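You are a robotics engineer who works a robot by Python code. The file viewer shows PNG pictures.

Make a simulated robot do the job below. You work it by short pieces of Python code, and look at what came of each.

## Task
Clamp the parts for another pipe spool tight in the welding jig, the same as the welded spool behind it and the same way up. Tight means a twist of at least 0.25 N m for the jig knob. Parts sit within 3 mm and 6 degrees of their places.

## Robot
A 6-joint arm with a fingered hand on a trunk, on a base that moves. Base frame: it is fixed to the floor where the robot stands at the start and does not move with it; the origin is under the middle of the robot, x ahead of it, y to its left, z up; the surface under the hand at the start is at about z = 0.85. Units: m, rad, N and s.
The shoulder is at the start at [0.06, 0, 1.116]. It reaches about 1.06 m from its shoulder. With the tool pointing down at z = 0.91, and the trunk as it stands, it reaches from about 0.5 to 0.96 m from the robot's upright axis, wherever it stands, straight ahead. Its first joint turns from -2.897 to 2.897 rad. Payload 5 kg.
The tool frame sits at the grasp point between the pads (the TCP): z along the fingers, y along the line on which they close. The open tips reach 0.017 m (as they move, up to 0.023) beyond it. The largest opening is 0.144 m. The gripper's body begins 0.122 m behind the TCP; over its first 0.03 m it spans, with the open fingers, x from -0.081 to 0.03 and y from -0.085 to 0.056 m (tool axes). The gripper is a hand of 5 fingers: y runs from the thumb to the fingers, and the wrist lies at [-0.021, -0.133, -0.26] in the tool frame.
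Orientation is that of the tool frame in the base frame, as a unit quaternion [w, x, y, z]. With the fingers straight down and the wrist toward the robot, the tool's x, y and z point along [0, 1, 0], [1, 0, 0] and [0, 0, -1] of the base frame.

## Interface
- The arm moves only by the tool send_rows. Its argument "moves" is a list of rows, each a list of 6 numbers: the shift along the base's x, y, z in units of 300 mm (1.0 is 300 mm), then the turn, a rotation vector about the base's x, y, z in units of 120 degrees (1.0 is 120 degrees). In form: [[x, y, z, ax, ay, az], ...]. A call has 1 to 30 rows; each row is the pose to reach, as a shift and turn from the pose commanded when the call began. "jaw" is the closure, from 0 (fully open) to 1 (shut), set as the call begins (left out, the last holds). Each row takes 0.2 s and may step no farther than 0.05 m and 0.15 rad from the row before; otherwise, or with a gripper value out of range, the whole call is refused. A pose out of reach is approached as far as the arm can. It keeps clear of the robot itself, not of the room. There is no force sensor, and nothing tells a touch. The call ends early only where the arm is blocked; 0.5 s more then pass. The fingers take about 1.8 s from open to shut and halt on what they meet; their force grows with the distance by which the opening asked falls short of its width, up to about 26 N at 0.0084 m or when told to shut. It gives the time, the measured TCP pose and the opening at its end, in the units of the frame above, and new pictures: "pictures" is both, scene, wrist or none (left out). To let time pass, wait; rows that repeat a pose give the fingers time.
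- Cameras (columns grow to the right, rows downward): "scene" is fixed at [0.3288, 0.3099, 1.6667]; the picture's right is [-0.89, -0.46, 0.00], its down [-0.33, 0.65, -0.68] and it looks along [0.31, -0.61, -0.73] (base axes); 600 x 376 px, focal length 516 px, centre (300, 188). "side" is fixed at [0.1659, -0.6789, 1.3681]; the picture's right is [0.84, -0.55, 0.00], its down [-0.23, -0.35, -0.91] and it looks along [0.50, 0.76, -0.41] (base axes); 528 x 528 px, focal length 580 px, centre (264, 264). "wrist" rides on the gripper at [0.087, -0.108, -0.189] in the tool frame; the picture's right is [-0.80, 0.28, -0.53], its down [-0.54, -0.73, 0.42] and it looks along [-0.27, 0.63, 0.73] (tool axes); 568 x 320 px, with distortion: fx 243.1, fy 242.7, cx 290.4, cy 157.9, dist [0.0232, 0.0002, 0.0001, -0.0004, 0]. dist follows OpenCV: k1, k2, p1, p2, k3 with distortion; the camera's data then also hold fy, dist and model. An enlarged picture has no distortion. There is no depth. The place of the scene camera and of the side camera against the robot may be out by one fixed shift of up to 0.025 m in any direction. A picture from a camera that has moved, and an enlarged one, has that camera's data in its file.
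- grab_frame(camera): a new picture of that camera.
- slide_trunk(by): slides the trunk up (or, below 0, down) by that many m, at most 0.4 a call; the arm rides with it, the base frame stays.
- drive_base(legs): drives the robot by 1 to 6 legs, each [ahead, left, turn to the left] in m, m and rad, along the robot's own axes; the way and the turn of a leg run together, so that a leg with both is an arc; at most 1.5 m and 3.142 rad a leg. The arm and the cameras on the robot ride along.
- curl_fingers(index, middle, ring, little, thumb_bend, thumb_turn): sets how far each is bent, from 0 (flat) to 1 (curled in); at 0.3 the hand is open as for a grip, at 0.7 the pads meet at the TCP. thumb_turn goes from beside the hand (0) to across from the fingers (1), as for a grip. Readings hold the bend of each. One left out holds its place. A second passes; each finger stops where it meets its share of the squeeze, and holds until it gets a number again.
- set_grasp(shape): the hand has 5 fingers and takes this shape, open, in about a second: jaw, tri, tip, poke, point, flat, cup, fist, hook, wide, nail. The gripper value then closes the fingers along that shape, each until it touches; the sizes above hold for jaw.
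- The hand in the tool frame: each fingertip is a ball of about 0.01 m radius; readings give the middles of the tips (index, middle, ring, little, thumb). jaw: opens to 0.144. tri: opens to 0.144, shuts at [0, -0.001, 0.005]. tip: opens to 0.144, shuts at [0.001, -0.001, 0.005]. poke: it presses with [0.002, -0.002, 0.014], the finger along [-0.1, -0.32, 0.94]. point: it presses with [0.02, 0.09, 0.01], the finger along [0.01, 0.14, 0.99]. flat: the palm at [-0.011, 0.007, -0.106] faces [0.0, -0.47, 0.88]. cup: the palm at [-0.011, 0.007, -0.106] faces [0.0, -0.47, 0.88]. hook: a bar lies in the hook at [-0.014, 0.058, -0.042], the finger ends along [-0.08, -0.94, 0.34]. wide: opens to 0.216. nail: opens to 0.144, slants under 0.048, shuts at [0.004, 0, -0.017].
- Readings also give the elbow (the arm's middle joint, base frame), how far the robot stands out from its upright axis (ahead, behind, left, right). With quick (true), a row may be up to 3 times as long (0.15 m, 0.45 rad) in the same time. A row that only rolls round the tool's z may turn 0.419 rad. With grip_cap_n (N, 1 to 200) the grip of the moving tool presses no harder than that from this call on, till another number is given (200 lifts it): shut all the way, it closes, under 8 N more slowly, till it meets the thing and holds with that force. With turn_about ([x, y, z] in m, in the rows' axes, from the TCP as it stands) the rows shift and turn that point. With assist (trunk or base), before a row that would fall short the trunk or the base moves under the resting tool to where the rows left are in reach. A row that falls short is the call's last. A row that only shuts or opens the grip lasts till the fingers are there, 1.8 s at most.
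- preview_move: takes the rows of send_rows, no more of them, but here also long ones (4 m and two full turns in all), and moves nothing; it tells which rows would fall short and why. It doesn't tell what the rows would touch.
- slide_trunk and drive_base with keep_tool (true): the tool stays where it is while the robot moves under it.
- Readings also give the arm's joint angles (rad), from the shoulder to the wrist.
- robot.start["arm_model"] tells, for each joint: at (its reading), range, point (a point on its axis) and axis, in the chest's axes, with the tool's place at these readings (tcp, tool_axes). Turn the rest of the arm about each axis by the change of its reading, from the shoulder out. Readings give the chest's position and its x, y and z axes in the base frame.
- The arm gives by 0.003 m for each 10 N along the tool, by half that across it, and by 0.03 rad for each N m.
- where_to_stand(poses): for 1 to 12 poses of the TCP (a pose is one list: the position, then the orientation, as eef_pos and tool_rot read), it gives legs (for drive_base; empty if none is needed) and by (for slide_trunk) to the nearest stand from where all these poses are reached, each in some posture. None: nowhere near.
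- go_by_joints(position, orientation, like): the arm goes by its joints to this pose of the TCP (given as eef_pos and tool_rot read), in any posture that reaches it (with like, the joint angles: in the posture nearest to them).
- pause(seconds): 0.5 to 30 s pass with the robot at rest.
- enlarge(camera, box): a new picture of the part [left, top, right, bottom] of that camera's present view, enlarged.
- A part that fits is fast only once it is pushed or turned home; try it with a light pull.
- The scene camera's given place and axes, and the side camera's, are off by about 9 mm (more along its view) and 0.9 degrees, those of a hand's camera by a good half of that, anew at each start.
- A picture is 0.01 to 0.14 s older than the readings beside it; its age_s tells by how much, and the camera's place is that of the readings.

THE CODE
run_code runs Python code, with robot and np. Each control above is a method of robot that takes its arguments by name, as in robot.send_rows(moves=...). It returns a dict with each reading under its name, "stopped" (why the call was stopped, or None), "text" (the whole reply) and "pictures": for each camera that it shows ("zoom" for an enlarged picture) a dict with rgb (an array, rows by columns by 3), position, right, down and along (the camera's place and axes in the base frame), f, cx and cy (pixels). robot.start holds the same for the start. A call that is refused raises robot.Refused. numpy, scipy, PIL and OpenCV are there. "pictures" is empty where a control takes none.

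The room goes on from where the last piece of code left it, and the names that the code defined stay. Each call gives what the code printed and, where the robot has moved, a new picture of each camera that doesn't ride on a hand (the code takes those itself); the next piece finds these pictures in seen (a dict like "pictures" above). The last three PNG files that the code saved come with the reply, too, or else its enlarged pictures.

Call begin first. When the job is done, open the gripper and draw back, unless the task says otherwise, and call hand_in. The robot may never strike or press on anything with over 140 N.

Request:
begin()

```text
The code runs in /workdir/runs/start0.
time_s: 0.0
eef_pos: [0.4505, -0.1413, 1.1334]
tool_rot: [-0.001, 0.706, 0.708, 0.0]
width: 0.1439
shape: jaw
bend: [0.3, 0.3, 0.3, 0.3, 0.3, 0.97]
fingertips: [[0.009, 0.0808, 0.005], [-0.0159, 0.0813, 0.0061], [-0.0388, 0.0833, -0.0003], [-0.061, 0.081, -0.0267], [-0.0002, -0.0834, 0.0026]]
joint angles: [0.567, -0.403, 0.0, 2.222, 0.209, 0.948, -1.051]
elbow: [-0.0288, 0.0528, 1.4574]
trunk travel left (down, up): [-0.525, 0.065]
robot x, y, heading: [-0.0025, -0.0004, -0.0]
stands out: [0.558, 0.319, 0.319, 0.319]
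chest position: [0.0004, -0.0008, 1.1161]
chest axes: [[1.0, 0.0, -0.0002], [0.0, 1.0, -0.0002], [0.0002, 0.0002, 1.0]]
at 0 s; pictures: scene, side
```

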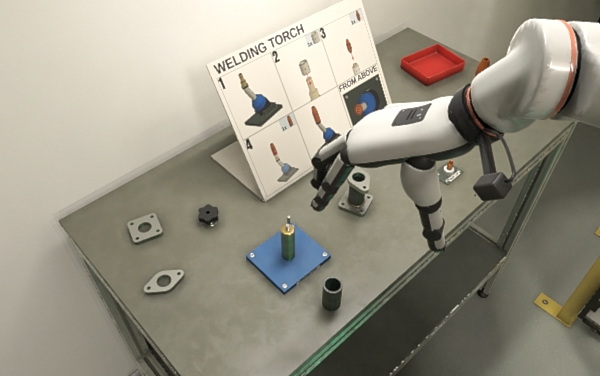

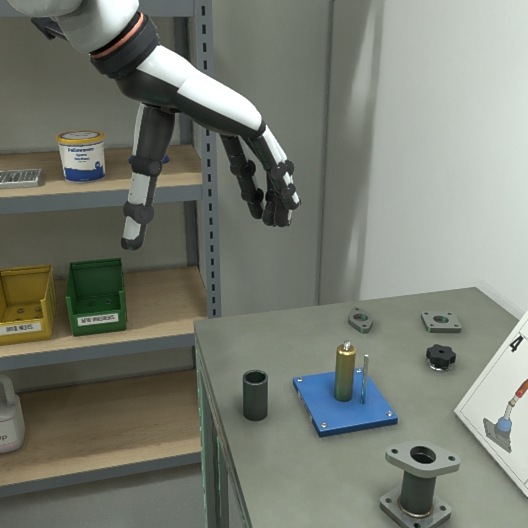

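```python
import pprint
print({k:(v if k!='pictures' else list(v.keys())) for k,v in robot.start.items()})
from PIL import Image
def sv(r,name,key='zoom'):
    Image.fromarray(r['pictures'][key]['rgb']).save(name)
r=robot.enlarge(camera='side',box=[360,410,490,528]); sv(r,'a.png')
r=robot.enlarge(camera='side',box=[280,320,410,450]); sv(r,'b.png')
r=robot.enlarge(camera='side',box=[335,280,475,390]); sv(r,'c.png')
print({k:v for k,v in r['pictures']['zoom'].items() if k!='rgb'}, r['pictures']['zoom']['rgb'].shape)
```

```text
{'stopped': None, 'text': 'time_s: 0.0\neef_pos: [0.4505, -0.1413, 1.1334]\ntool_rot: [-0.001, 0.706, 0.708, 0.0]\nwidth: 0.1439\nshape: jaw\nbend: [0.3, 0.3, 0.3, 0.3, 0.3, 0.97]\nfingertips: [[0.009, 0.0808, 0.005], [-0.0159, 0.0813, 0.0061], [-0.0388, 0.0833, -0.0003], [-0.061, 0.081, -0.0267], [-0.0002, -0.0834, 0.0026]]\njoint angles: [0.567, -0.403, 0.0, 2.222, 0.209, 0.948, -1.051]\nelbow: [-0.0288, 0.0528, 1.4574]\ntrunk travel left (down, up): [-0.525, 0.065]\nrobot x, y, heading: [-0.0025, -0.0004, -0.0]\nstands out: [0.558, 0.319, 0.319, 0.319]\nchest position: [0.0004, -0.0008, 1.1161]\nchest axes: [[1.0, 0.0, -0.0002], [0.0, 1.0, -0.0002], [0.0002, 0.0002, 1.0]]', 'time_s': 0.0, 'eef_pos': [0.4505, -0.1413, 1.1334], 'tool_rot': [-0.001, 0.706, 0.708, 0.0], 'width': 0.1439, 'shape': 'jaw', 'bend': [0.3, 0.3, 0.3, 0.3, 0.3, 0.97], 'fingertips': [[0.009, 0.0808, 0.005], [-0.0159, 0.0813, 0.0061], [-0.0388, 0.0833, -0.0003], [-0.061, 0.081, -0.0267], [-0.0002, -0.0834, 0.0026]], 'joint angles': [0.567, -0.403, 0.0, 2.222, 0.209, 0.948, -1.051], 'elbow': [-0.0288, 0.0528, 1.4574], 'trunk travel left (down, up)': [-0.525, 0.065], 'robot x, y, heading': [-0.0025, -0.0004, -0.0], 'stands out': [0.558, 0.319, 0.319, 0.319], 'chest position': [0.0004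, -0.0008, 1.1161], 'chest axes': [[1.0, 0.0, -0.0002], [0.0, 1.0, -0.0002], [0.0002, 0.0002, 1.0]], 'pictures': ['scene', 'wrist', 'side'], 'arm_model': {'at': [0.56653, -0.40352, 0.0, 2.22163, 0.20996, 0.94754, -1.05034], 'range': [[-2.86234, 2.86234], [-1.46608, 2.05949], [0.0, 0.0], [0.03491, 2.56563], [-2.86234, 2.86234], [-2.86234, 2.86234], [-3.00197, 3.00197]], 'point': [[0.0599, -0.0001, -0.1714], [0.0598, -0.0002, 0.0003], [0.0247, 0.0222, 0.0978], [-0.027, 0.055, 0.3409], [0.0884, -0.0185, 0.3468], [0.3167, -0.1636, 0.2785], [0.3588, -0.1636, 0.2226]], 'axis': [[0.0002, 0.0002, -1.0], [0.5367, 0.8438, 0.0002], [0.0, 0.0, 0.0], [0.5367, 0.8438, 0.0002], [0.8181, -0.5204, -0.2447], [0.901, 0.4306, 0.0528], [0.6019, 0.0001, -0.7986]], 'slides': [False, False, False, False, False, False, False], 'tcp': [0.45, -0.1423, 0.0183], 'tool_axes': [[0.0001, 1.0, 0.0002], [1.0, -0.0001, 0.0001], [0.0001, 0.0002, -1.0]]}}
{'position': array([ 0.1659, -0.6789,  1.3681]), 'right': array([ 0.8369, -0.5473,  0.    ]), 'down': array([-0.2262, -0.3459, -0.9106]), 'along': array([ 0.4984,  0.7621, -0.4133]), 'f': 2188.7, 'cx': -267.8, 'cy': -3.8, 'age_s': 0.028} (528, 528, 3)
at 0 s; pictures: a.png, b.png, c.png
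```

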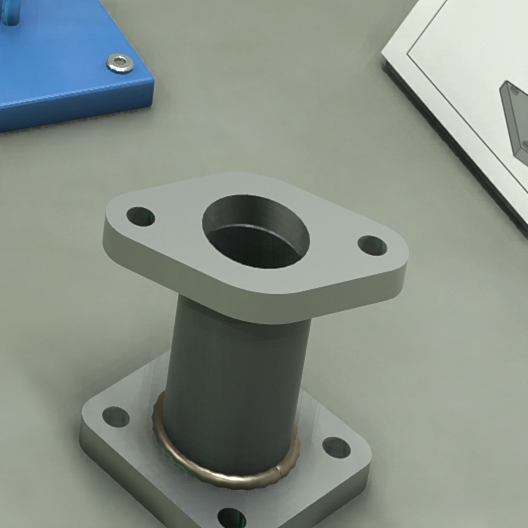

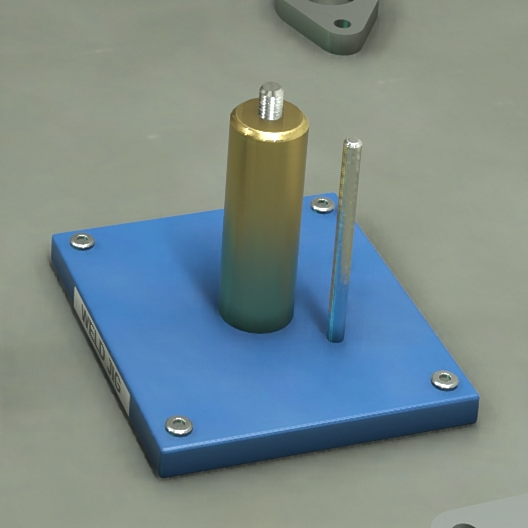

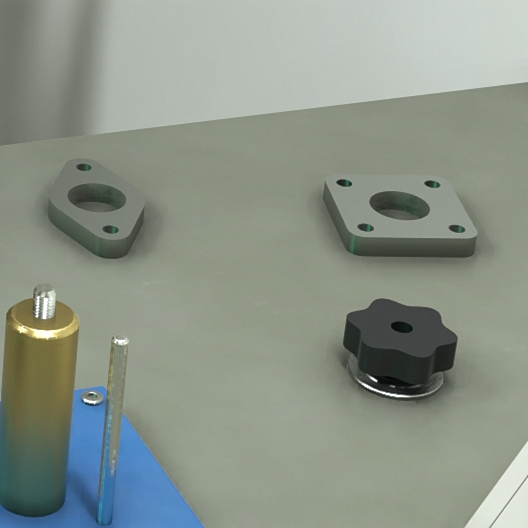

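```python
r=robot.enlarge(camera='scene',box=[110,185,250,305]); sv(r,'a.png')
r=robot.enlarge(camera='scene',box=[235,200,375,320]); sv(r,'b.png')
r=robot.enlarge(camera='scene',box=[320,150,420,230]); sv(r,'c.png')
print({k:v for k,v in r['pictures']['zoom'].items() if k!='rgb'}, r['pictures']['zoom']['rgb'].shape)
for c in ['scene','side','wrist']:
    print(c,{k:v for k,v in robot.start['pictures'][c].items() if k!='rgb'})
```

```text
{'position': array([0.3288, 0.3099, 1.6667]), 'right': array([-0.8894, -0.4572,  0.    ]), 'down': array([-0.3342,  0.65  , -0.6825]), 'along': array([ 0.312 , -0.607 , -0.7309]), 'f': 2427.7, 'cx': -29.0, 'cy': 178.6, 'age_s': 0.047} (376, 600, 3)
scene {'position': array([0.3288, 0.3099, 1.6667]), 'right': array([-0.8894, -0.4572,  0.    ]), 'down': array([-0.3342,  0.65  , -0.6825]), 'along': array([ 0.312 , -0.607 , -0.7309]), 'f': 516.5, 'cx': 300.0, 'cy': 188.0, 'age_s': 0.047}
side {'position': array([ 0.1659, -0.6789,  1.3681]), 'right': array([ 0.8369, -0.5473,  0.    ]), 'down': array([-0.2262, -0.3459, -0.9106]), 'along': array([ 0.4984,  0.7621, -0.4133]), 'f': 580.3, 'cx': 264.0, 'cy': 264.0, 'age_s': 0.028}
wrist {'position': array([ 0.3416, -0.0532,  1.323 ]), 'right': array([ 0.2857, -0.7958,  0.5339]), 'down': array([-0.725 , -0.5438, -0.4228]), 'along': array([ 0.6267, -0.2663, -0.7323]), 'f': 243.1, 'cx': 290.4, 'cy': 157.9, 'fy': 242.7, 'dist': array([ 0.0232,  0.0002,  0.0001, -0.0004,  0.    ]), 'model': 'radial', 'age_s': 0.029}
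at 0 s; pictures: a.png, b.png, c.png
```

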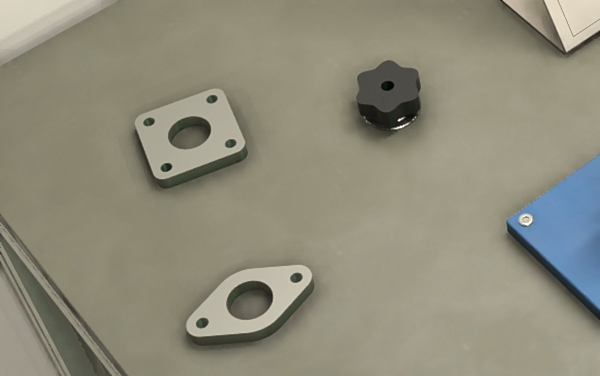

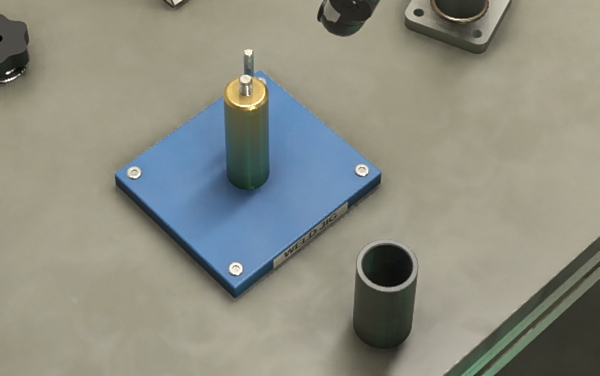

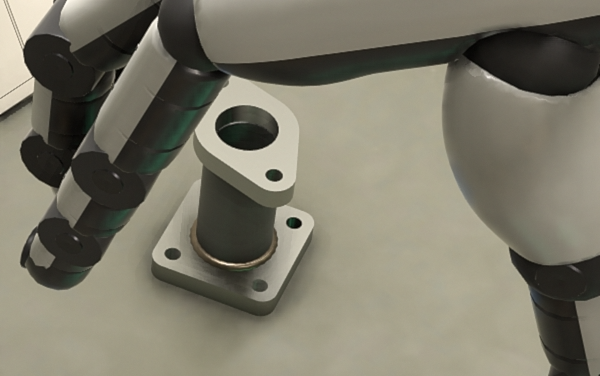

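```python
import cv2
from scipy.spatial.transform import Rotation as Rot
np.set_printoptions(precision=4,suppress=True,linewidth=160)
def ray(cam,u,v):
    if 'dist' in cam and cam.get('dist') is not None:
        K=np.array([[cam['f'],0,cam['cx']],[0,cam.get('fy',cam['f']),cam['cy']],[0,0,1]])
        x,y=cv2.undistortPoints(np.array([[[u,v]]],float),K,np.array(cam['dist']))[0,0]
    else:
        x=(u-cam['cx'])/cam['f']; y=(v-cam['cy'])/cam.get('fy',cam['f'])
    d=x*np.array(cam['right'])+y*np.array(cam['down'])+np.array(cam['along'])
    return np.array(cam['position']),d/np.linalg.norm(d)
def onz(cam,u,v,z):
    p,d=ray(cam,u,v); return p+d*(z-p[2])/d[2]
def tri(rays):
    A=np.zeros((3,3));b=np.zeros(3)
    for p,d in rays:
        M=np.eye(3)-np.outer(d,d);A+=M;b+=M@p
    X=np.linalg.solve(A,b)
    return X,[np.linalg.norm(np.cross(X-p,d)) for p,d in rays]
def proj(cam,X):
    X=np.atleast_2d(X)-np.array(cam['position'])
    x=X@np.array(cam['right']);y=X@np.array(cam['down']);z=X@np.array(cam['along'])
    x=x/z;y=y/z
    if 'dist' in cam:
        k1,k2,p1,p2,k3=cam['dist'];r2=x*x+y*y
        s=1+k1*r2+k2*r2**2
        x,y=x*s+2*p1*x*y+p2*(r2+2*x*x),y*s+p1*(r2+2*y*y)+2*p2*x*y
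    return np.stack([cam['f']*x+cam['cx'],cam.get('fy',cam['f'])*y+cam['cy']],1)
def zoom(c,box,name=None):
    r=robot.enlarge(camera=c,box=list(box)); z=r['pictures']['zoom']
    if name: Image.fromarray(z['rgb']).save(name)
    return z
S1=zoom('side',[360,410,490,528]);S2=zoom('side',[280,320,410,450]);S3=zoom('side',[335,280,475,390])
C1=zoom('scene',[110,185,250,305]);C2=zoom('scene',[235,200,375,320]);C3=zoom('scene',[320,150,420,230])
pts={'stud top':[(S2,271,86),(C2,246,79)],'pin top':[(S2,352,143),(C2,249,52)],
'screwA':[(S2,82,240),(C2,235,268)],'screwB':[(S2,179,425),(C2,361,170)],'screwC':[(S2,322,204),(C2,134,172)],
'knob top':[(S3,402,327),(C1,387,86)],
'sq ctr':[(S3,399,205),(C1,189,132)],'ov ctr':[(S3,98,197),(C1,249,298)],
'ov h1':[(S3,83,167),(C1,202,323)],'ov h2':[(S3,111,229),(C1,296,277)],
'sq h1':[(S3,344,183),(C1,166,167)],'sq h2':[(S3,432,184),(C1,149,121)],'sq h3':[(S3,457,228),(C1,212,99)],'sq h4':[(S3,366,227),(C1,230,143)],
'spool top':[(S1,256,231),(C3,247,127)],'spool h':[(S1,140,215),(C3,274,175)],
'pipe top':[(robot.start['pictures']['side'],255,377),(C2,387,264)]}
for k,v in pts.items():
    X,e=tri([ray(*a) for a in v]); print(k,X,np.round(e,4))
r=robot.grab_frame(camera='wrist'); 
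Image.fromarray(r['pictures']['wrist']['rgb']).resize((1136,640),Image.LANCZOS).save('a.png')
```

```text
stud top [ 0.6123 -0.1908  0.9585] [0.0029 0.0029]
pin top [ 0.6245 -0.2173  0.947 ] [0.0027 0.0027]
screwA [ 0.5868 -0.1269  0.8705] [0.0024 0.0024]
screwB [ 0.553  -0.2228  0.87  ] [0.0033 0.0033]
screwC [ 0.6722 -0.1578  0.8713] [0.0022 0.0022]
knob top [ 0.7991 -0.2004  0.8814] [0.002 0.002]
sq ctr [ 0.8943 -0.1186  0.8695] [0.0007 0.0007]
ov ctr [ 0.7854 -0.0372  0.8688] [0.0007 0.0007]
ov h1 [ 0.7991 -0.0115  0.8685] [0.0007 0.0007]
ov h2 [ 0.7706 -0.0618  0.8685] [0.0012 0.0012]
sq h1 [ 0.8894 -0.0902  0.8691] [0.0006 0.0006]
sq h2 [ 0.9221 -0.1138  0.8697] [0.0005 0.0005]
sq h3 [ 0.899  -0.1471  0.8696] [0.0012 0.0012]
sq h4 [ 0.8665 -0.1237  0.8692] [0.0011 0.0011]
spool top [ 0.5548 -0.3782  0.9377] [0.0044 0.0044]
spool h [ 0.5343 -0.3577  0.9376] [0.0044 0.0044]
pipe top [ 0.5004 -0.1415  0.9164] [0.0026 0.0026]
at 0 s; pictures: a.png
```

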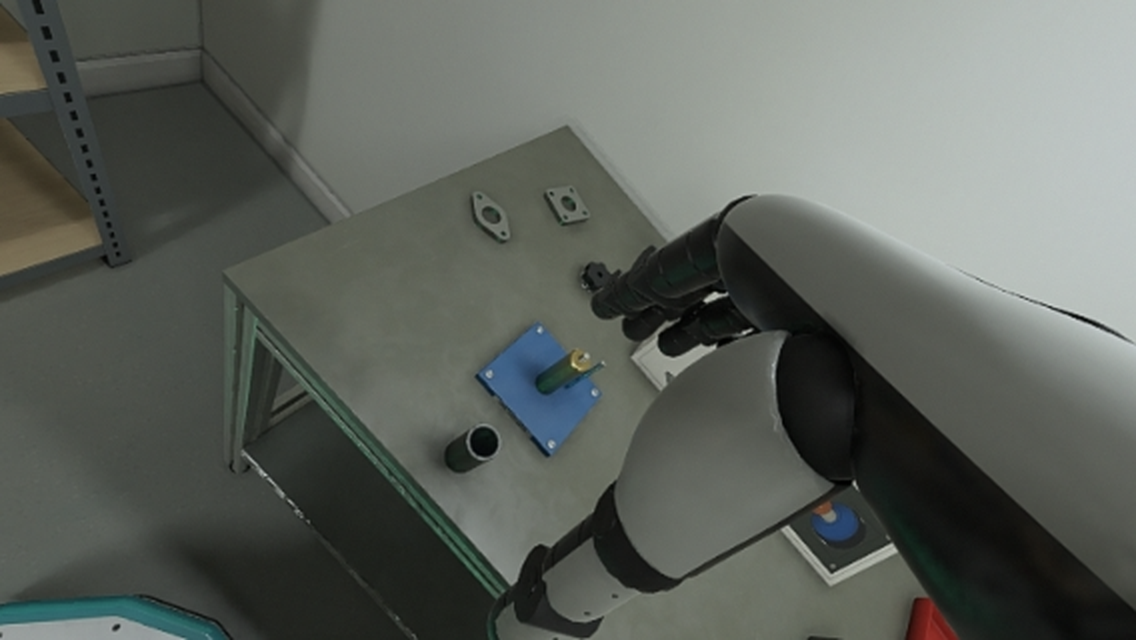

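```python
import time
sc=robot.start['pictures']['scene'];sd=robot.start['pictures']['side']
print('board bottom-left',onz(sc,265,201,0.858),onz(sd,455,412,0.858))
print('board back-left',onz(sc,211,156,0.858))
print('table corners',onz(sc,59,220,0.858),onz(sd,476,288,0.858),onz(sd,194,321,0.858),onz(sc,409,28,0.858))
for z in [1.0,1.05,1.1,1.15]: print(z,onz(sc,206,65,z),onz(sc,355,-5,z))
a=zoom('side',[405,295,475,365]);b=zoom('side',[325,290,395,360]);c=zoom('side',[405,325,475,395]);d=zoom('side',[215,355,295,435])
Image.fromarray(np.vstack([np.hstack([a['rgb'],b['rgb']]),np.hstack([c['rgb'],d['rgb']])])).save('a.png')
print(a['f'],a['rgb'].shape)
z=zoom('wrist',[220,80,360,240],'b.png');print({k:v for k,v in z.items() if k!='rgb'},z['rgb'].shape)
```

```text
board bottom-left [ 0.7221 -0.2951  0.858 ] [ 0.7318 -0.2887  0.858 ]
board back-left [ 0.8995 -0.3577  0.858 ]
table corners [ 1.0675 -0.0597  0.858 ] [ 1.0649 -0.0592  0.858 ] [0.5466 0.1269 0.858 ] [ 0.6835 -1.0987  0.858 ]
1.0 [ 0.978  -0.4861  1.    ] [ 0.8082 -0.949   1.    ]
1.05 [ 0.9293 -0.4264  1.05  ] [ 0.7722 -0.8546  1.05  ]
1.1 [ 0.8806 -0.3667  1.1   ] [ 0.7363 -0.7602  1.1   ]
1.15 [ 0.8319 -0.307   1.15  ] [ 0.7003 -0.6658  1.15  ]
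4377.3 (528, 528, 3)
{'position': array([ 0.3416, -0.0532,  1.323 ]), 'right': array([ 0.2857, -0.7958,  0.5339]), 'down': array([-0.725 , -0.5438, -0.4228]), 'along': array([ 0.6267, -0.2663, -0.7323]), 'f': 485.4, 'cx': 284.7, 'cy': 155.4, 'age_s': 0.029} (319, 568, 3)
at 0 s; pictures: a.png, b.png
```

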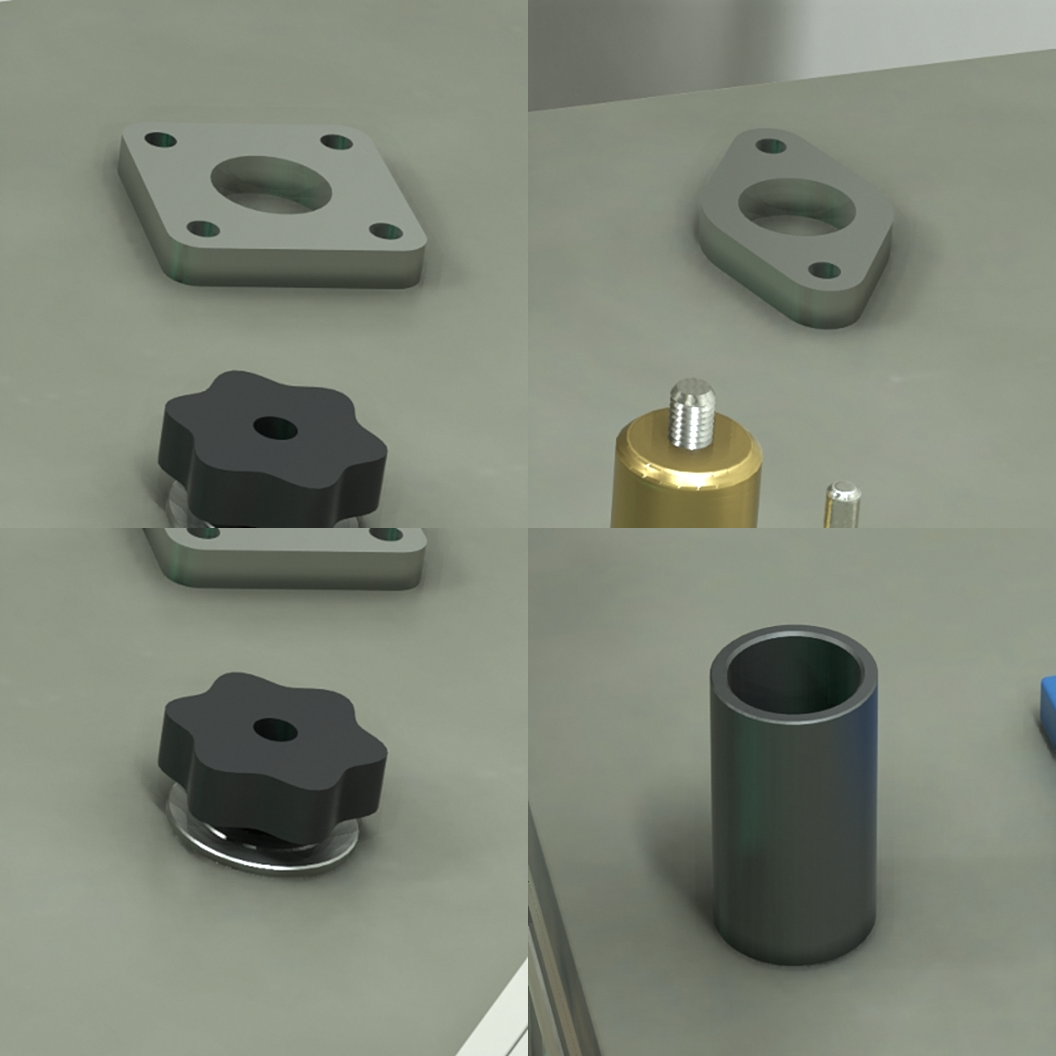

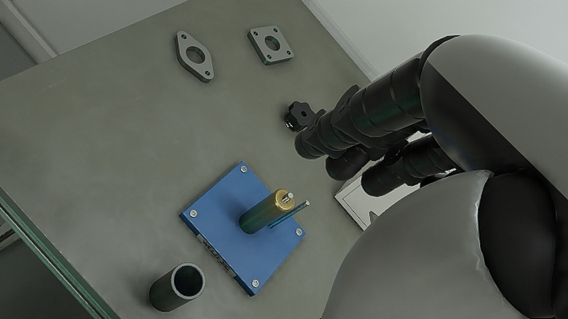

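```python
import pickle,os
R0=np.array([[0,1,0],[1,0,0],[0,0,-1.]])  # columns = tool axes
def Rz(deg): return Rot.from_euler('z',deg,degrees=True).as_matrix()
def q2R(q): return Rot.from_quat([q[1],q[2],q[3],q[0]]).as_matrix()
def R2q(R):
    q=Rot.from_matrix(R).as_quat(); return [q[3],q[0],q[1],q[2]]
CMD={'p':np.array([0.4504,-0.1420,1.1340]),'R':R0.copy()}
LAST={'r':robot.start}
def rows_to(p,R,step=0.03,astep=0.1,p0=None,Rs=None):
    p0=CMD['p'] if p0 is None else p0; Rs=CMD['R'] if Rs is None else Rs
    d=np.array(p)-p0; rv=Rot.from_matrix(R@Rs.T).as_rotvec()
    n=int(max(1,np.ceil(np.linalg.norm(d)/step-1e-9),np.ceil(np.linalg.norm(rv)/astep-1e-9)))
    return d,rv,n
def report(r):
    p=np.array(r['eef_pos']);R=q2R(r['tool_rot'])
    print('t',r['time_s'],'pos',p,'err mm',np.round((p-CMD['p'])*1000,1),'rot err deg',np.round(np.degrees(Rot.from_matrix(R@CMD['R'].T).as_rotvec()),2),'w',r['width'],'stopped',r['stopped'])
def move(p=None,R=None,step=0.03,astep=0.1,quiet=False,**kw):
    p=CMD['p'].copy() if p is None else np.array(p,float); R=CMD['R'].copy() if R is None else R
    d,rv,n=rows_to(p,R,step,astep)
    done=0
    while done<n:
        k=min(30,n-done)
        rows=[list(d*(i+1)/n/0.3)+list(rv*(i+1)/n/np.radians(120)) for i in range(k)]
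        r=robot.send_rows(moves=rows,**kw); LAST['r']=r
        CMD['p']=CMD['p']+d*k/n; CMD['R']=Rot.from_rotvec(rv*k/n).as_matrix()@CMD['R']
        done+=k
        if r['stopped']:
            print('STOPPED',r['stopped']); print(r['text']); report(r); raise RuntimeError('stopped')
    if not quiet: report(r)
    return r
def prev(p,R):
    d,rv,n=rows_to(p,R)
    r=robot.preview_move(moves=[list(d/0.3)+list(rv/np.radians(120))]); return r['text']
SIZE={'wrist':(568,320),'scene':(600,376),'side':(528,528)}
def mosaic(c,box,k):
    """undistorted picture of box at k times; returns cam dict"""
    W,H=SIZE[c]; w,h=W/k,H/k
    l,t,rr,b=box
    nx=int(np.ceil((rr-l)/(w*0.9)));ny=int(np.ceil((b-t)/(h*0.9)))
    tiles=[]
    for j in range(ny):
        for i in range(nx):
            x0=min(max(0,l+i*w*0.9),W-w);y0=min(max(0,t+j*h*0.9),H-h)
            z=robot.enlarge(camera=c,box=[int(x0),int(y0),int(x0)+int(round(w)),int(y0)+int(round(h))])['pictures']['zoom']
            tiles.append(z)
    return tiles
print(prev([0.62,-0.10,1.05],R0))
r=move([0.58,-0.12,1.06],R0)
print(r['text'])
t=time.time();z=zoom('wrist',[220,100,362,180],'b.png');print(time.time()-t,{k:v for k,v in z.items() if k!='rgb'},z['rgb'].shape)
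r=robot.grab_frame(camera='wrist'); print({k:v for k,v in r['pictures']['wrist'].items() if k!='rgb'}, r.keys())
Image.fromarray(r['pictures']['wrist']['rgb']).resize((1136,640),Image.LANCZOS).save('a.png')
```

```text
every row is in reach
fingertips at the last pose, as now bent (base frame): [[0.701, -0.091, 1.045], [0.702, -0.116, 1.044], [0.703, -0.139, 1.05], [0.7, -0.161, 1.076], [0.537, -0.1, 1.047]]
t 2.4 pos [ 0.581  -0.1184  1.0607] err mm [1.  1.6 0.7] rot err deg [0.08 0.08 0.16] w 0.1438 stopped None
time_s: 2.4
eef_pos: [0.581, -0.1184, 1.0607]
tool_rot: [-0.001, 0.706, 0.708, 0.0]
width: 0.1438
shape: jaw
bend: [0.3, 0.3, 0.3, 0.3, 0.3, 0.97]
fingertips: [[0.009, 0.0808, 0.005], [-0.0159, 0.0813, 0.0061], [-0.0388, 0.0833, -0.0003], [-0.061, 0.081, -0.0267], [-0.0002, -0.0834, 0.0026]]
joint angles: [0.349, -0.033, 0.0, 2.072, 0.267, 0.609, -0.81]
elbow: [0.0852, -0.0102, 1.4692]
joints allow a turn about the tool's z of: [0.0, -1.745]
trunk travel left (down, up): [-0.525, 0.065]
robot x, y, heading: [-0.0025, -0.0004, -0.0]
stands out: [0.688, 0.319, 0.319, 0.319]
chest position: [0.0009, -0.0009, 1.1161]
chest axes: [[1.0, 0.0, -0.0006], [0.0, 1.0, -0.0001], [0.0006, 0.0001, 1.0]]
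1.3709213733673096 {'position': array([ 0.4718, -0.0313,  1.2493]), 'right': array([ 0.2838, -0.7971,  0.5331]), 'down': array([-0.7271, -0.5413, -0.4223]), 'along': array([ 0.6252, -0.2678, -0.7331]), 'f': 969.3, 'cx': 281.3, 'cy': 230.8, 'age_s': 0.042} (319, 568, 3)
{'position': array([ 0.4718, -0.0313,  1.2493]), 'right': array([ 0.2838, -0.7971,  0.5331]), 'down': array([-0.7271, -0.5413, -0.4223]), 'along': array([ 0.6252, -0.2678, -0.7331]), 'f': 243.1, 'cx': 290.4, 'cy': 157.9, 'fy': 242.7, 'dist': array([ 0.0232,  0.0002,  0.0001, -0.0004,  0.    ]), 'model': 'radial', 'age_s': 0.042} dict_keys(['stopped', 'text', 'taken', 'pictures'])
at 2 s; pictures: scene, side, b.png, a.png
```

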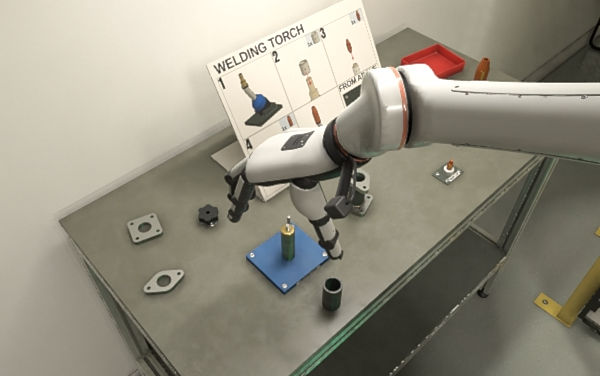

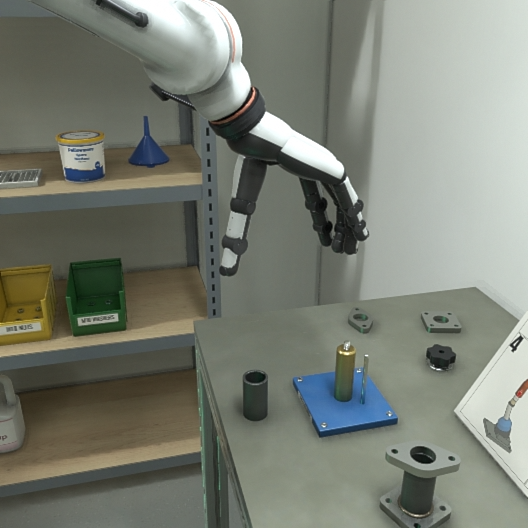

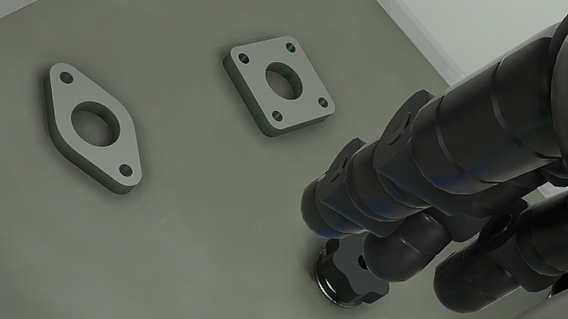

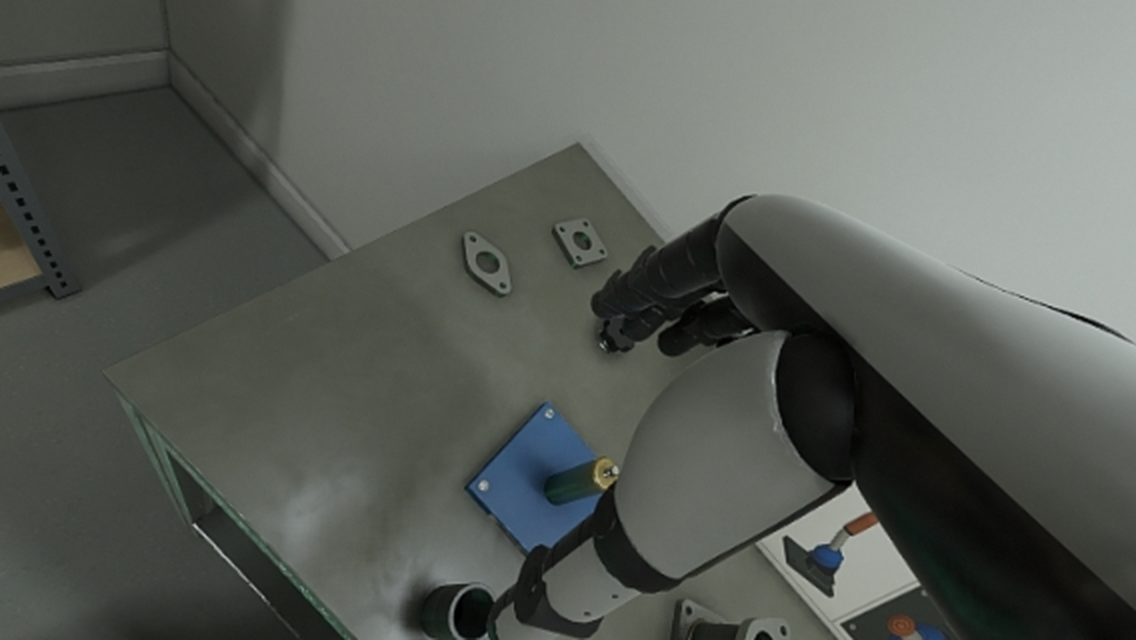

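```python
AM=robot.start['arm_model']
def fk(q):
    p=np.array(AM['tcp']);R=np.array(AM['tool_axes']).T
    for i in range(6,-1,-1):
        ax=np.array(AM['axis'][i])
        if np.linalg.norm(ax)<0.5: continue
        Ri=Rot.from_rotvec(ax/np.linalg.norm(ax)*(q[i]-AM['at'][i])).as_matrix();pt=np.array(AM['point'][i])
        p=pt+Ri@(p-pt);R=Ri@R
    return p,R
from scipy.optimize import least_squares
def ik(p,R,q0,chest=np.array([0.0009,-0.0009,1.1161])):
    idx=[0,1,3,4,5,6]
    def f(x):
        q=np.zeros(7);q[idx]=x;pp,RR=fk(q)
        return np.r_[(pp+chest-p),0.3*Rot.from_matrix(RR@R.T).as_rotvec()]
    s=least_squares(f,np.array(q0)[idx]);q=np.zeros(7);q[idx]=s.x
    return q,np.linalg.norm(s.fun)
qn=LAST['r']['joint angles']
print(fk(qn)[0]+np.array(LAST['r']['chest position']))
for P in [[0.612,-0.19,0.96],[0.89,-0.12,0.87]]:
  for sg in (1,-1):
    q=qn
    for a in range(0,121,15):
        q,e=ik(np.array(P),Rz(sg*a)@R0,q); print(P,sg*a,np.round(q,2),round(e,4))
for a in [-60,-30,30,60,90]:
    print(a,prev([0.612,-0.19,1.0],Rz(a)@R0)[:200])
```

```text
[ 0.5805 -0.1204  1.0609]
[0.612, -0.19, 0.96] 0 [ 0.47  0.25  0.    2.01  0.65  0.46 -1.23] 0.0
[0.612, -0.19, 0.96] 15 [ 0.52  0.31  0.    1.92  0.68  0.69 -1.61] 0.0
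[0.612, -0.19, 0.96] 30 [ 0.55  0.38  0.    1.81  0.59  0.92 -1.88] 0.0
[0.612, -0.19, 0.96] 45 [ 0.56  0.47  0.    1.69  0.46  1.16 -2.11] 0.0
[0.612, -0.19, 0.96] 60 [ 0.56  0.56  0.    1.55  0.32  1.39 -2.33] 0.0
[0.612, -0.19, 0.96] 75 [ 0.54  0.65  0.    1.4   0.15  1.61 -2.56] 0.0
[0.612, -0.19, 0.96] 90 [ 0.51  0.74  0.    1.25 -0.02  1.83 -2.8 ] 0.0
[0.612, -0.19, 0.96] 105 [ 0.48  0.82  0.    1.12 -0.22  2.05 -3.06] 0.0
[0.612, -0.19, 0.96] 120 [ 0.43  0.89  0.    1.   -0.44  2.25 -3.35] 0.0
[0.612, -0.19, 0.96] 0 [ 0.47  0.25  0.    2.01  0.65  0.46 -1.23] 0.0
[0.612, -0.19, 0.96] -15 [ 0.4   0.21  0.    2.06  0.27  0.28 -0.51] 0.0
[0.612, -0.19, 0.96] -30 [ 0.32  0.2   0.    2.07 -0.57  0.3   0.56] 0.0
[0.612, -0.19, 0.96] -45 [ 0.24  0.22  0.    2.05 -0.96  0.5   1.1 ] 0.0
[0.612, -0.19, 0.96] -60 [ 0.18  0.26  0.    1.99 -1.08  0.74  1.34] 0.0
[0.612, -0.19, 0.96] -75 [ 0.13  0.33  0.    1.9  -1.1   0.98  1.48] 0.0
[0.612, -0.19, 0.96] -90 [ 0.1   0.41  0.    1.78 -1.11  1.21  1.57] 0.0
[0.612, -0.19, 0.96] -105 [ 0.1   0.49  0.    1.65 -1.1   1.44  1.64] 0.0
[0.612, -0.19, 0.96] -120 [ 0.1   0.58  0.    1.51 -1.09  1.66  1.7 ] 0.0
[0.89, -0.12, 0.87] 0 [ 0.2   1.02  0.    0.99  0.09  0.59 -0.53] 0.0
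[0.89, -0.12, 0.87] 15 [ 0.24  1.09  0.    0.86  0.29  0.78 -1.01] 0.0
[0.89, -0.12, 0.87] 30 [ 0.27  1.23  0.    0.6   0.29  1.07 -1.35] 0.0
[0.89, -0.12, 0.87] 45 [ 0.29  1.44  0.    0.21  0.2   1.41 -1.62] 0.0117
[0.89, -0.12, 0.87] 60 [ 0.3   1.45  0.    0.21  0.2   1.54 -1.91] 0.0364
[0.89, -0.12, 0.87] 75 [ 0.3   1.44  0.    0.21  0.15  1.67 -2.18] 0.0615
[0.89, -0.12, 0.87] 90 [ 0.29  1.44  0.    0.21  0.06  1.8  -2.45] 0.0858
[0.89, -0.12, 0.87] 105 [ 0.27  1.43  0.    0.21 -0.06  1.93 -2.72] 0.1078
[0.89, -0.12, 0.87] 120 [ 0.25  1.42  0.    0.21 -0.21  2.05 -3.  ] 0.1263
[0.89, -0.12, 0.87] 0 [ 0.2   1.02  0.    0.99  0.09  0.59 -0.53] 0.0
[0.89, -0.12, 0.87] -15 [ 0.15  0.99  0.    1.04 -0.29  0.55  0.08] 0.0
[0.89, -0.12, 0.87] -30 [ 0.1   1.01  0.    1.01 -0.64  0.67  0.58] 0.0
[0.89, -0.12, 0.87] -45 [ 0.05  1.06  0.    0.91 -0.85  0.89  0.87] 0.0
[0.89, -0.12, 0.87] -60 [ 0.02  1.18  0.    0.7  -0.98  1.18  0.99] 0.0
[0.89, -0.12, 0.87] -75 [-0.01  1.44  0.    0.21 -1.12  1.6   0.94] 0.0047
[0.89, -0.12, 0.87] -90 [-0.02  1.45  0.    0.21 -1.19  1.75  1.11] 0.0289
[0.89, -0.12, 0.87] -105 [-0.02  1.44  0.    0.21 -1.23  1.88  1.26] 0.0541
[0.89, -0.12, 0.87] -120 [-0.01  1.44  0.    0.21 -1.23  2.01  1.41] 0.0787
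-60 every row is in reach
fingertips at the last pose, as now bent (base frame): [[0.66, -0.256, 0.995], [0.639, -0.269, 0.994], [0.62, -0.282, 1.0], [0.599, -0.29, 1.026], [0.57, -0.118, 0.997]]
-30 every row is in reach
fingertips at the last pose, as now bent (base frame): [[0.686, -0.223, 0.995], [0.675, -0.245, 0.994], [0.664, -0.265, 1.0], [0.651, -0.283, 1.026], [0.54, -0.149, 0.997]]
30 every row is in reach
fingertips at the last pose, as now bent (base frame): [[0.677, -0.142, 0.995], [0.691, -0.163, 0.994], [0.703, -0.182, 1.0], [0.712, -0.203, 1.026], [0.54, -0.232, 0.997]]
60 every row is in reach
fingertips at the last pose, as now bent (base frame): [[0.645, -0.115, 0.995], [0.667, -0.127, 0.994], [0.687, -0.138, 1.0], [0.705, -0.151, 1.026], [0.57, -0.262, 0.997]]
90 every row is in reach
fingertips at the last pose, as now bent (base frame): [[0.603, -0.109, 0.995], [0.628, -0.108, 0.994], [0.651, -0.107, 1.0], [0.673, -0.11, 1.026], [0.612, -0.273, 0.997]]
at 2 s; pictures: scene, side
```

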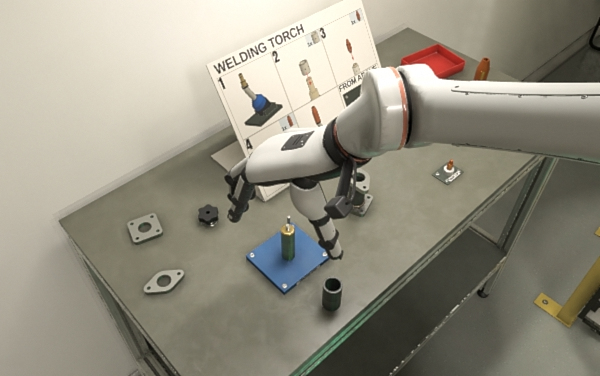

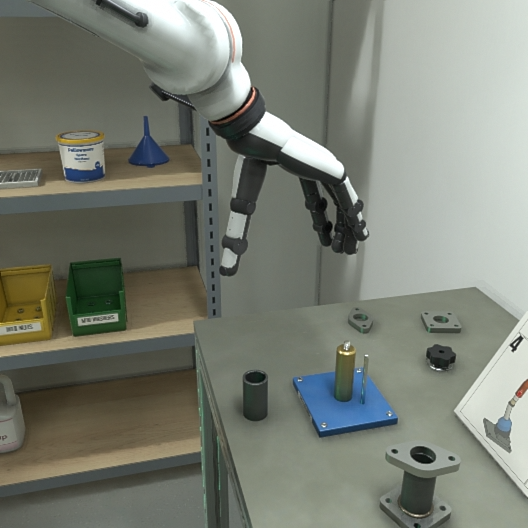

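```python
OBJ={'jig':([0.612,-0.19,0.89],0.085),'ov':([0.785,-0.037,0.862],0.05),'sq':([0.894,-0.119,0.862],0.05),'knob':([0.799,-0.2,0.87],0.04),'pipe':([0.5,-0.1415,0.89],0.045)}
def look(c,X,rad,cam=None,name=None):
    if cam is None: cam=robot.grab_frame(camera=c)['pictures'][c]
    W,H=SIZE[c]
    u,v=proj(cam,X)[0]; D=(np.array(X)-cam['position'])@cam['along']
    if D<0.02 or not(10<u<W-10 and 10<v<H-10): return None
    h=max(rad*cam['f']/D,min(W,H)/12); 
    w=h*W/min(W,H); hh=h*H/min(W,H)
    l=np.clip(u-w,0,max(0,W-2*w));t=np.clip(v-hh,0,max(0,H-2*hh))
    return zoom(c,[int(round(l)),int(round(t)),int(round(min(W,l+2*w))),int(round(min(H,t+2*hh)))],name)
VIEWS=[]
def collect(names=None):
    cam=robot.grab_frame(camera='wrist')['pictures']['wrist']
    V={'cam':cam,'cmd':(CMD['p'].copy(),CMD['R'].copy()),'read':{k:v for k,v in LAST['r'].items() if k!='pictures'},'z':{}}
    for k,(X,rad) in OBJ.items():
        if names and k not in names: continue
        z=look('wrist',X,rad,cam)
        if z is not None: V['z'][k]=z
    VIEWS.append(V); return V
collect()
for p,a in [([0.53,-0.21,1.03],0),([0.58,-0.25,1.03],40),([0.63,-0.25,1.05],70),([0.74,-0.12,1.02],30),([0.76,-0.08,1.0],0)]:
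    move(p,Rz(a)@R0); collect()
def sheet(ims,cols=2):
    h=max(i.shape[0] for i in ims);w=max(i.shape[1] for i in ims)
    rows=int(np.ceil(len(ims)/cols));o=np.zeros((rows*h,cols*w,3),np.uint8)
    for n,i in enumerate(ims): o[n//cols*h:n//cols*h+i.shape[0],n%cols*w:n%cols*w+i.shape[1]]=i
    return o
Image.fromarray(sheet([V['cam']['rgb'] for V in VIEWS])).save('a.png')
```

```text
t 3.6 pos [ 0.5312 -0.2107  1.0289] err mm [ 1.2 -0.7 -1.1] rot err deg [ 0.24 -0.08  0.  ] w 0.1438 stopped None
t 6.0 pos [ 0.5805 -0.2491  1.0278] err mm [ 0.5  0.9 -2.2] rot err deg [-0.05 -0.1  -0.21] w 0.1438 stopped None
t 7.8 pos [ 0.6307 -0.2495  1.0503] err mm [0.7 0.5 0.3] rot err deg [-0.11  0.02  0.08] w 0.1438 stopped None
t 9.7 pos [ 0.7387 -0.1187  1.0194] err mm [-1.3  1.3 -0.6] rot err deg [-0.16 -0.04 -0.26] w 0.1438 stopped None
t 12.1 pos [ 0.759  -0.0801  1.0003] err mm [-1.  -0.1  0.3] rot err deg [-0.16 -0.    0.16] w 0.1438 stopped None
at 12 s; pictures: scene, side, a.png
```

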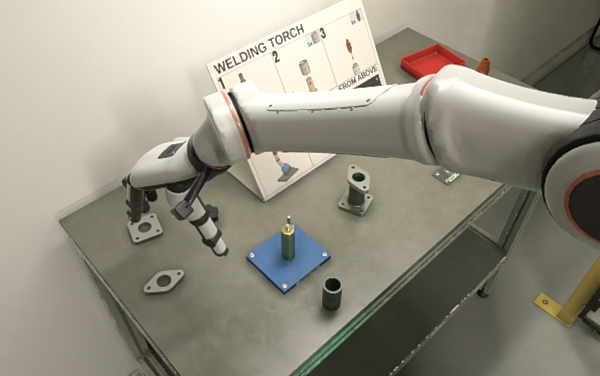

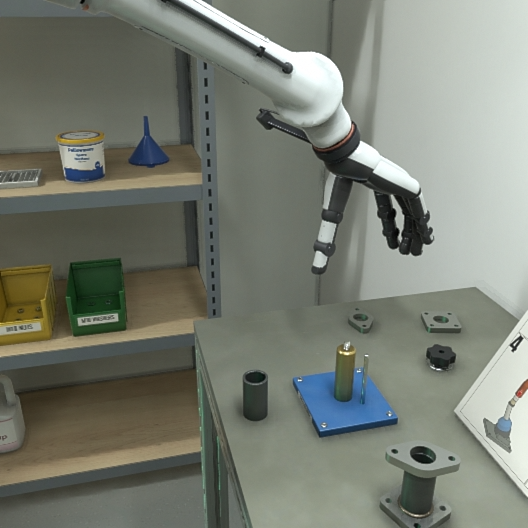

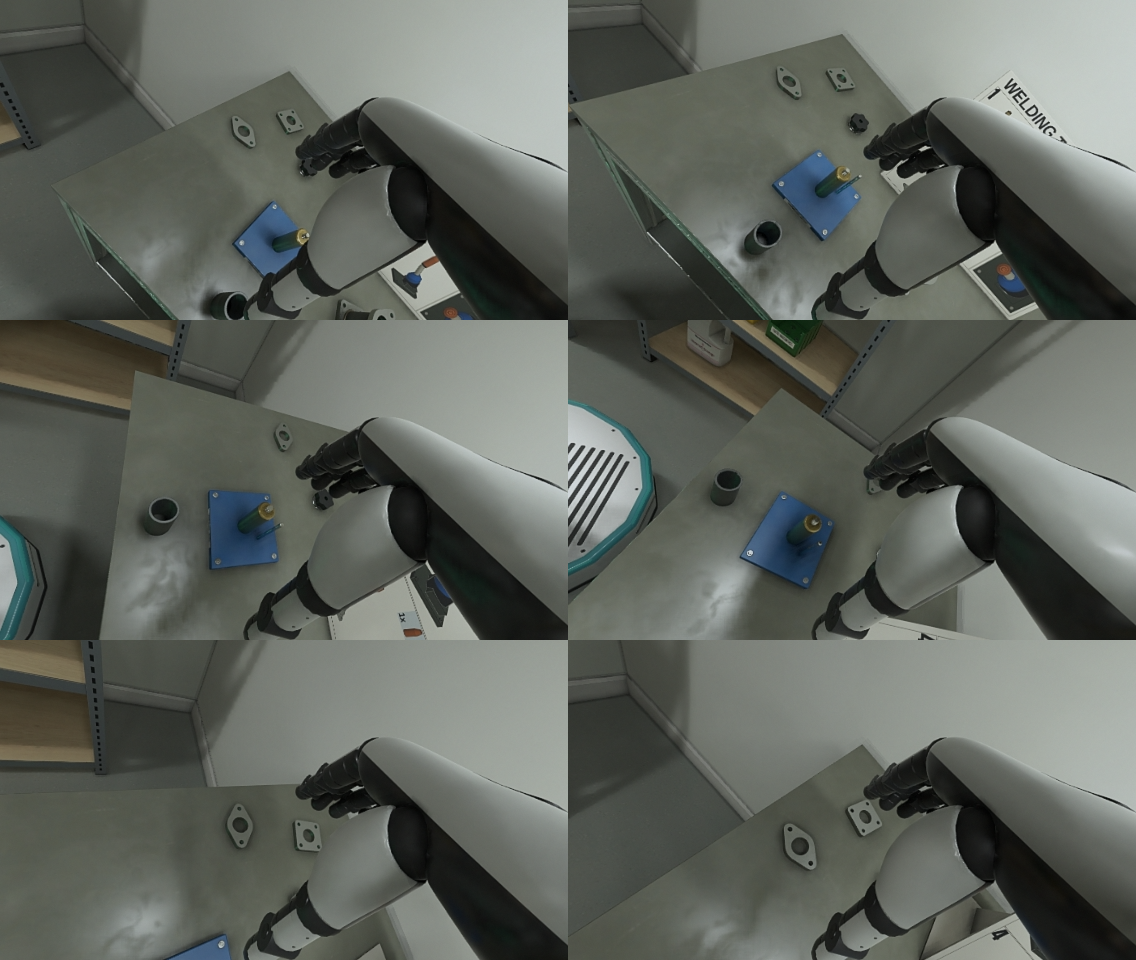

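```python
for p,a in [([0.84,-0.06,1.0],-30),([0.80,0.02,1.02],-55),([0.66,-0.06,1.04],-60),([0.59,-0.12,1.03],-75)]:
    move(p,Rz(a)@R0); collect()
def camR(c): return np.array([c['right'],c['down'],c['along']]).T
for V in VIEWS:
    c=V['cam'];pr=np.array(V['read']['eef_pos']);Rr=q2R(V['read']['tool_rot']);pc,Rc=V['cmd']
    pf,Rf=fk(V['read']['joint angles']);Rch=np.array(V['read']['chest axes']).T;pf=Rch@pf+V['read']['chest position'];Rf=Rch@Rf
    print(Rr.T@(c['position']-pr),np.round(np.degrees(Rot.from_matrix(Rr.T@camR(c)).as_rotvec()),2),'|',Rc.T@(c['position']-pc),np.round(np.degrees(Rot.from_matrix(Rc.T@camR(c)).as_rotvec()),2),'|',np.round((pf-pc)*1000,1),np.round(np.degrees(Rot.from_matrix(Rf@Rc.T).as_rotvec()),2))
Image.fromarray(sheet([V['cam']['rgb'] for V in VIEWS[6:]])).save('a.png')
```

```text
t 13.8 pos [ 0.8406 -0.0598  0.9989] err mm [ 0.6  0.2 -1.1] rot err deg [-0.11  0.2   0.  ] w 0.1438 stopped None
t 15.2 pos [0.8004 0.0205 1.0192] err mm [ 0.4  0.5 -0.8] rot err deg [-0.12 -0.4  -0.2 ] w 0.1438 stopped None
t 16.9 pos [ 0.6614 -0.0607  1.0383] err mm [ 1.4 -0.7 -1.7] rot err deg [ 0.39 -0.13  0.02] w 0.1438 stopped None
t 18.3 pos [ 0.5892 -0.1207  1.0312] err mm [-0.8 -0.7  1.2] rot err deg [-0.01  0.11 -0.18] w 0.1438 stopped None
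[ 0.0877 -0.1092 -0.1883] [-35.21  45.83 142.44] | [ 0.0887 -0.1082 -0.1893] [-35.    45.78 142.35] | [ 0.5 -0.4  0.5] [ 0.01  0.01 -0.01]
[ 0.0871 -0.1088 -0.1885] [-35.03  45.97 142.14] | [ 0.0856 -0.1079 -0.1876] [-34.77  46.16 142.24] | [ 1.  -1.8 -1.1] [ 0.35 -0.12 -0.06]
[ 0.0873 -0.1091 -0.1906] [-34.95  45.83 142.27] | [ 0.0884 -0.108  -0.1881] [-35.2   45.83 142.39] | [-0.2 -0.2 -0.8] [-0.   -0.04 -0.18]
[ 0.0894 -0.1091 -0.1887] [-35.02  45.96 142.25] | [ 0.0889 -0.1081 -0.1892] [-34.97  45.82 142.2 ] | [-0.5 -0.8  0.1] [-0.01  0.01  0.08]
[ 0.0865 -0.1082 -0.1909] [-34.73  45.9  142.18] | [ 0.0893 -0.1081 -0.1901] [-35.04  45.76 142.34] | [-2.1 -0.1  0.9] [-0.1   0.03 -0.13]
[ 0.0879 -0.1082 -0.1895] [-35.01  45.96 142.09] | [ 0.088  -0.1094 -0.1896] [-35.12  45.91 141.86] | [-0.9 -0.8  0.8] [-0.21 -0.11  0.18]
[ 0.0866 -0.1086 -0.1901] [-34.85  45.92 142.31] | [ 0.0877 -0.1078 -0.1889] [-35.05  45.7  142.23] | [-0.4 -0.6 -1. ] [ 0.01  0.16 -0.01]
[ 0.0872 -0.1071 -0.1893] [-35.18  46.   142.39] | [ 0.0873 -0.1081 -0.1883] [-35.09  46.49 142.61] | [-0.1 -0.6 -0.8] [-0.2  -0.43 -0.32]
[ 0.0874 -0.1094 -0.1899] [-35.13  45.99 142.2 ] | [ 0.0872 -0.1072 -0.1892] [-34.65  45.76 142.41] | [ 0.8 -0.2 -1. ] [ 0.39 -0.15 -0.04]
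[ 0.0872 -0.1102 -0.1899] [-35.03  46.01 142.15] | [ 0.087  -0.1094 -0.191 ] [-35.26  45.93 142.27] | [-0.8 -1.9  1.7] [-0.03  0.12 -0.22]
at 18 s; pictures: scene, side, a.png
```

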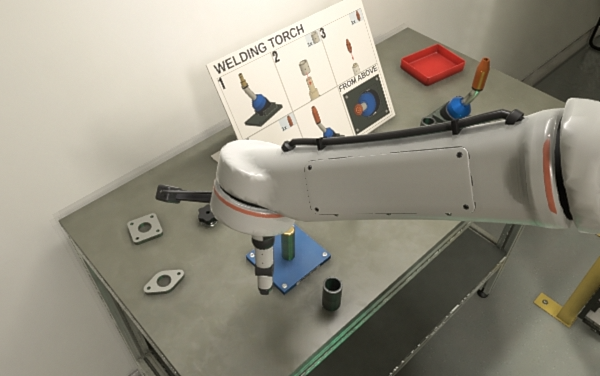

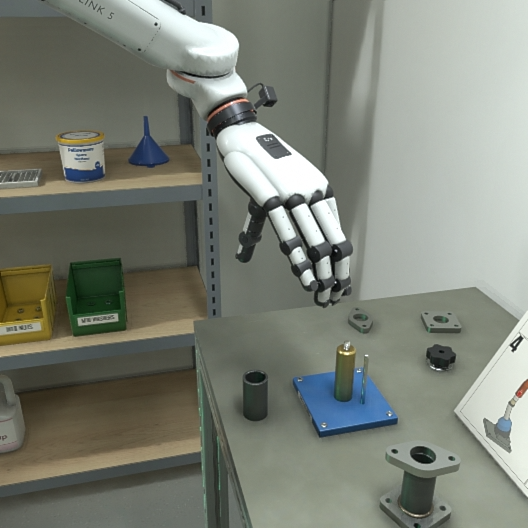

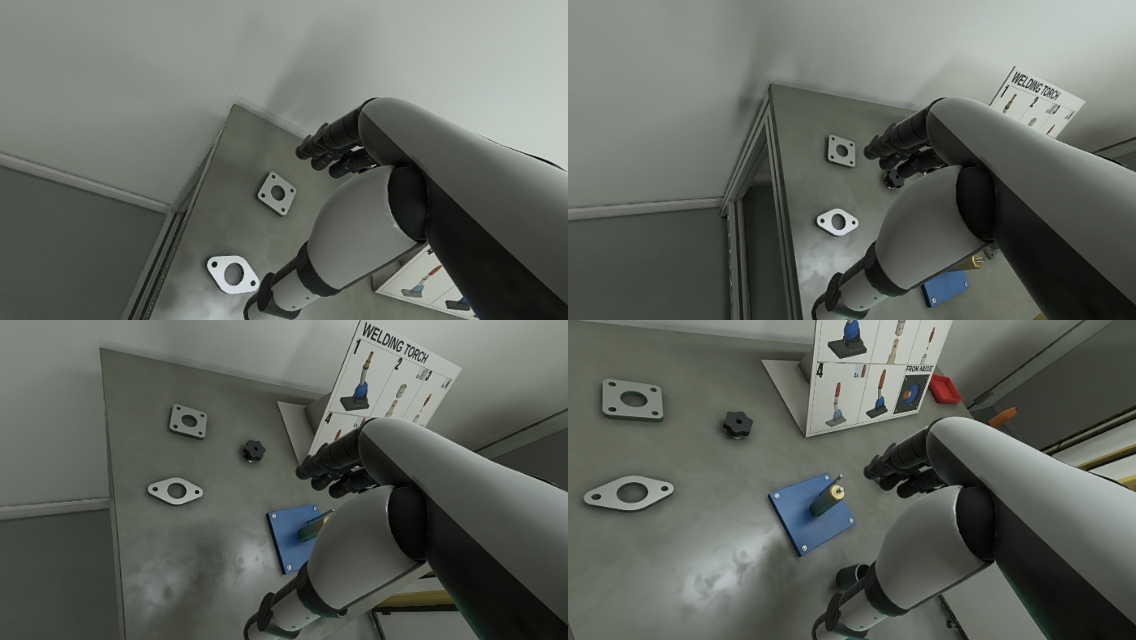

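```python
from scipy import ndimage as ndi
def ortho(cam,ctr,half,res=0.0002):
    n=int(round(2*half/res)); g=(np.arange(n)-n/2+0.5)*res
    # image up = +x, image left = +y
    X=ctr[0]-g[:,None]+0*g[None,:];Y=ctr[1]-g[None,:]+0*g[:,None]
    P=np.stack([X.ravel(),Y.ravel(),np.full(n*n,ctr[2])],1)
    uv=proj(cam,P).astype(np.float32)
    return cv2.remap(cam['rgb'],uv[:,0].reshape(n,n),uv[:,1].reshape(n,n),cv2.INTER_CUBIC)
for k,f in [('sq','a.png'),('ov','b.png')]:
    ims=[]
    for i,V in enumerate(VIEWS):
        if k in V['z']:
            o=ortho(V['z'][k],[*OBJ[k][0][:2],0.86],0.06,0.0004);cv2.putText(o,str(i),(5,20),0,0.7,(255,0,0),2);ims.append(o)
    Image.fromarray(sheet(ims,4)).save(f)
ims=[]
for i,V in enumerate(VIEWS):
    if 'jig' in V['z']:
        o=ortho(V['z']['jig'],[*OBJ['jig'][0][:2],0.862],0.09,0.0005);cv2.putText(o,str(i),(5,20),0,0.7,(255,0,0),2);ims.append(o)
Image.fromarray(sheet(ims,4)).save('c.png')
```

```text
at 18 s; pictures: a.png, b.png, c.png
```

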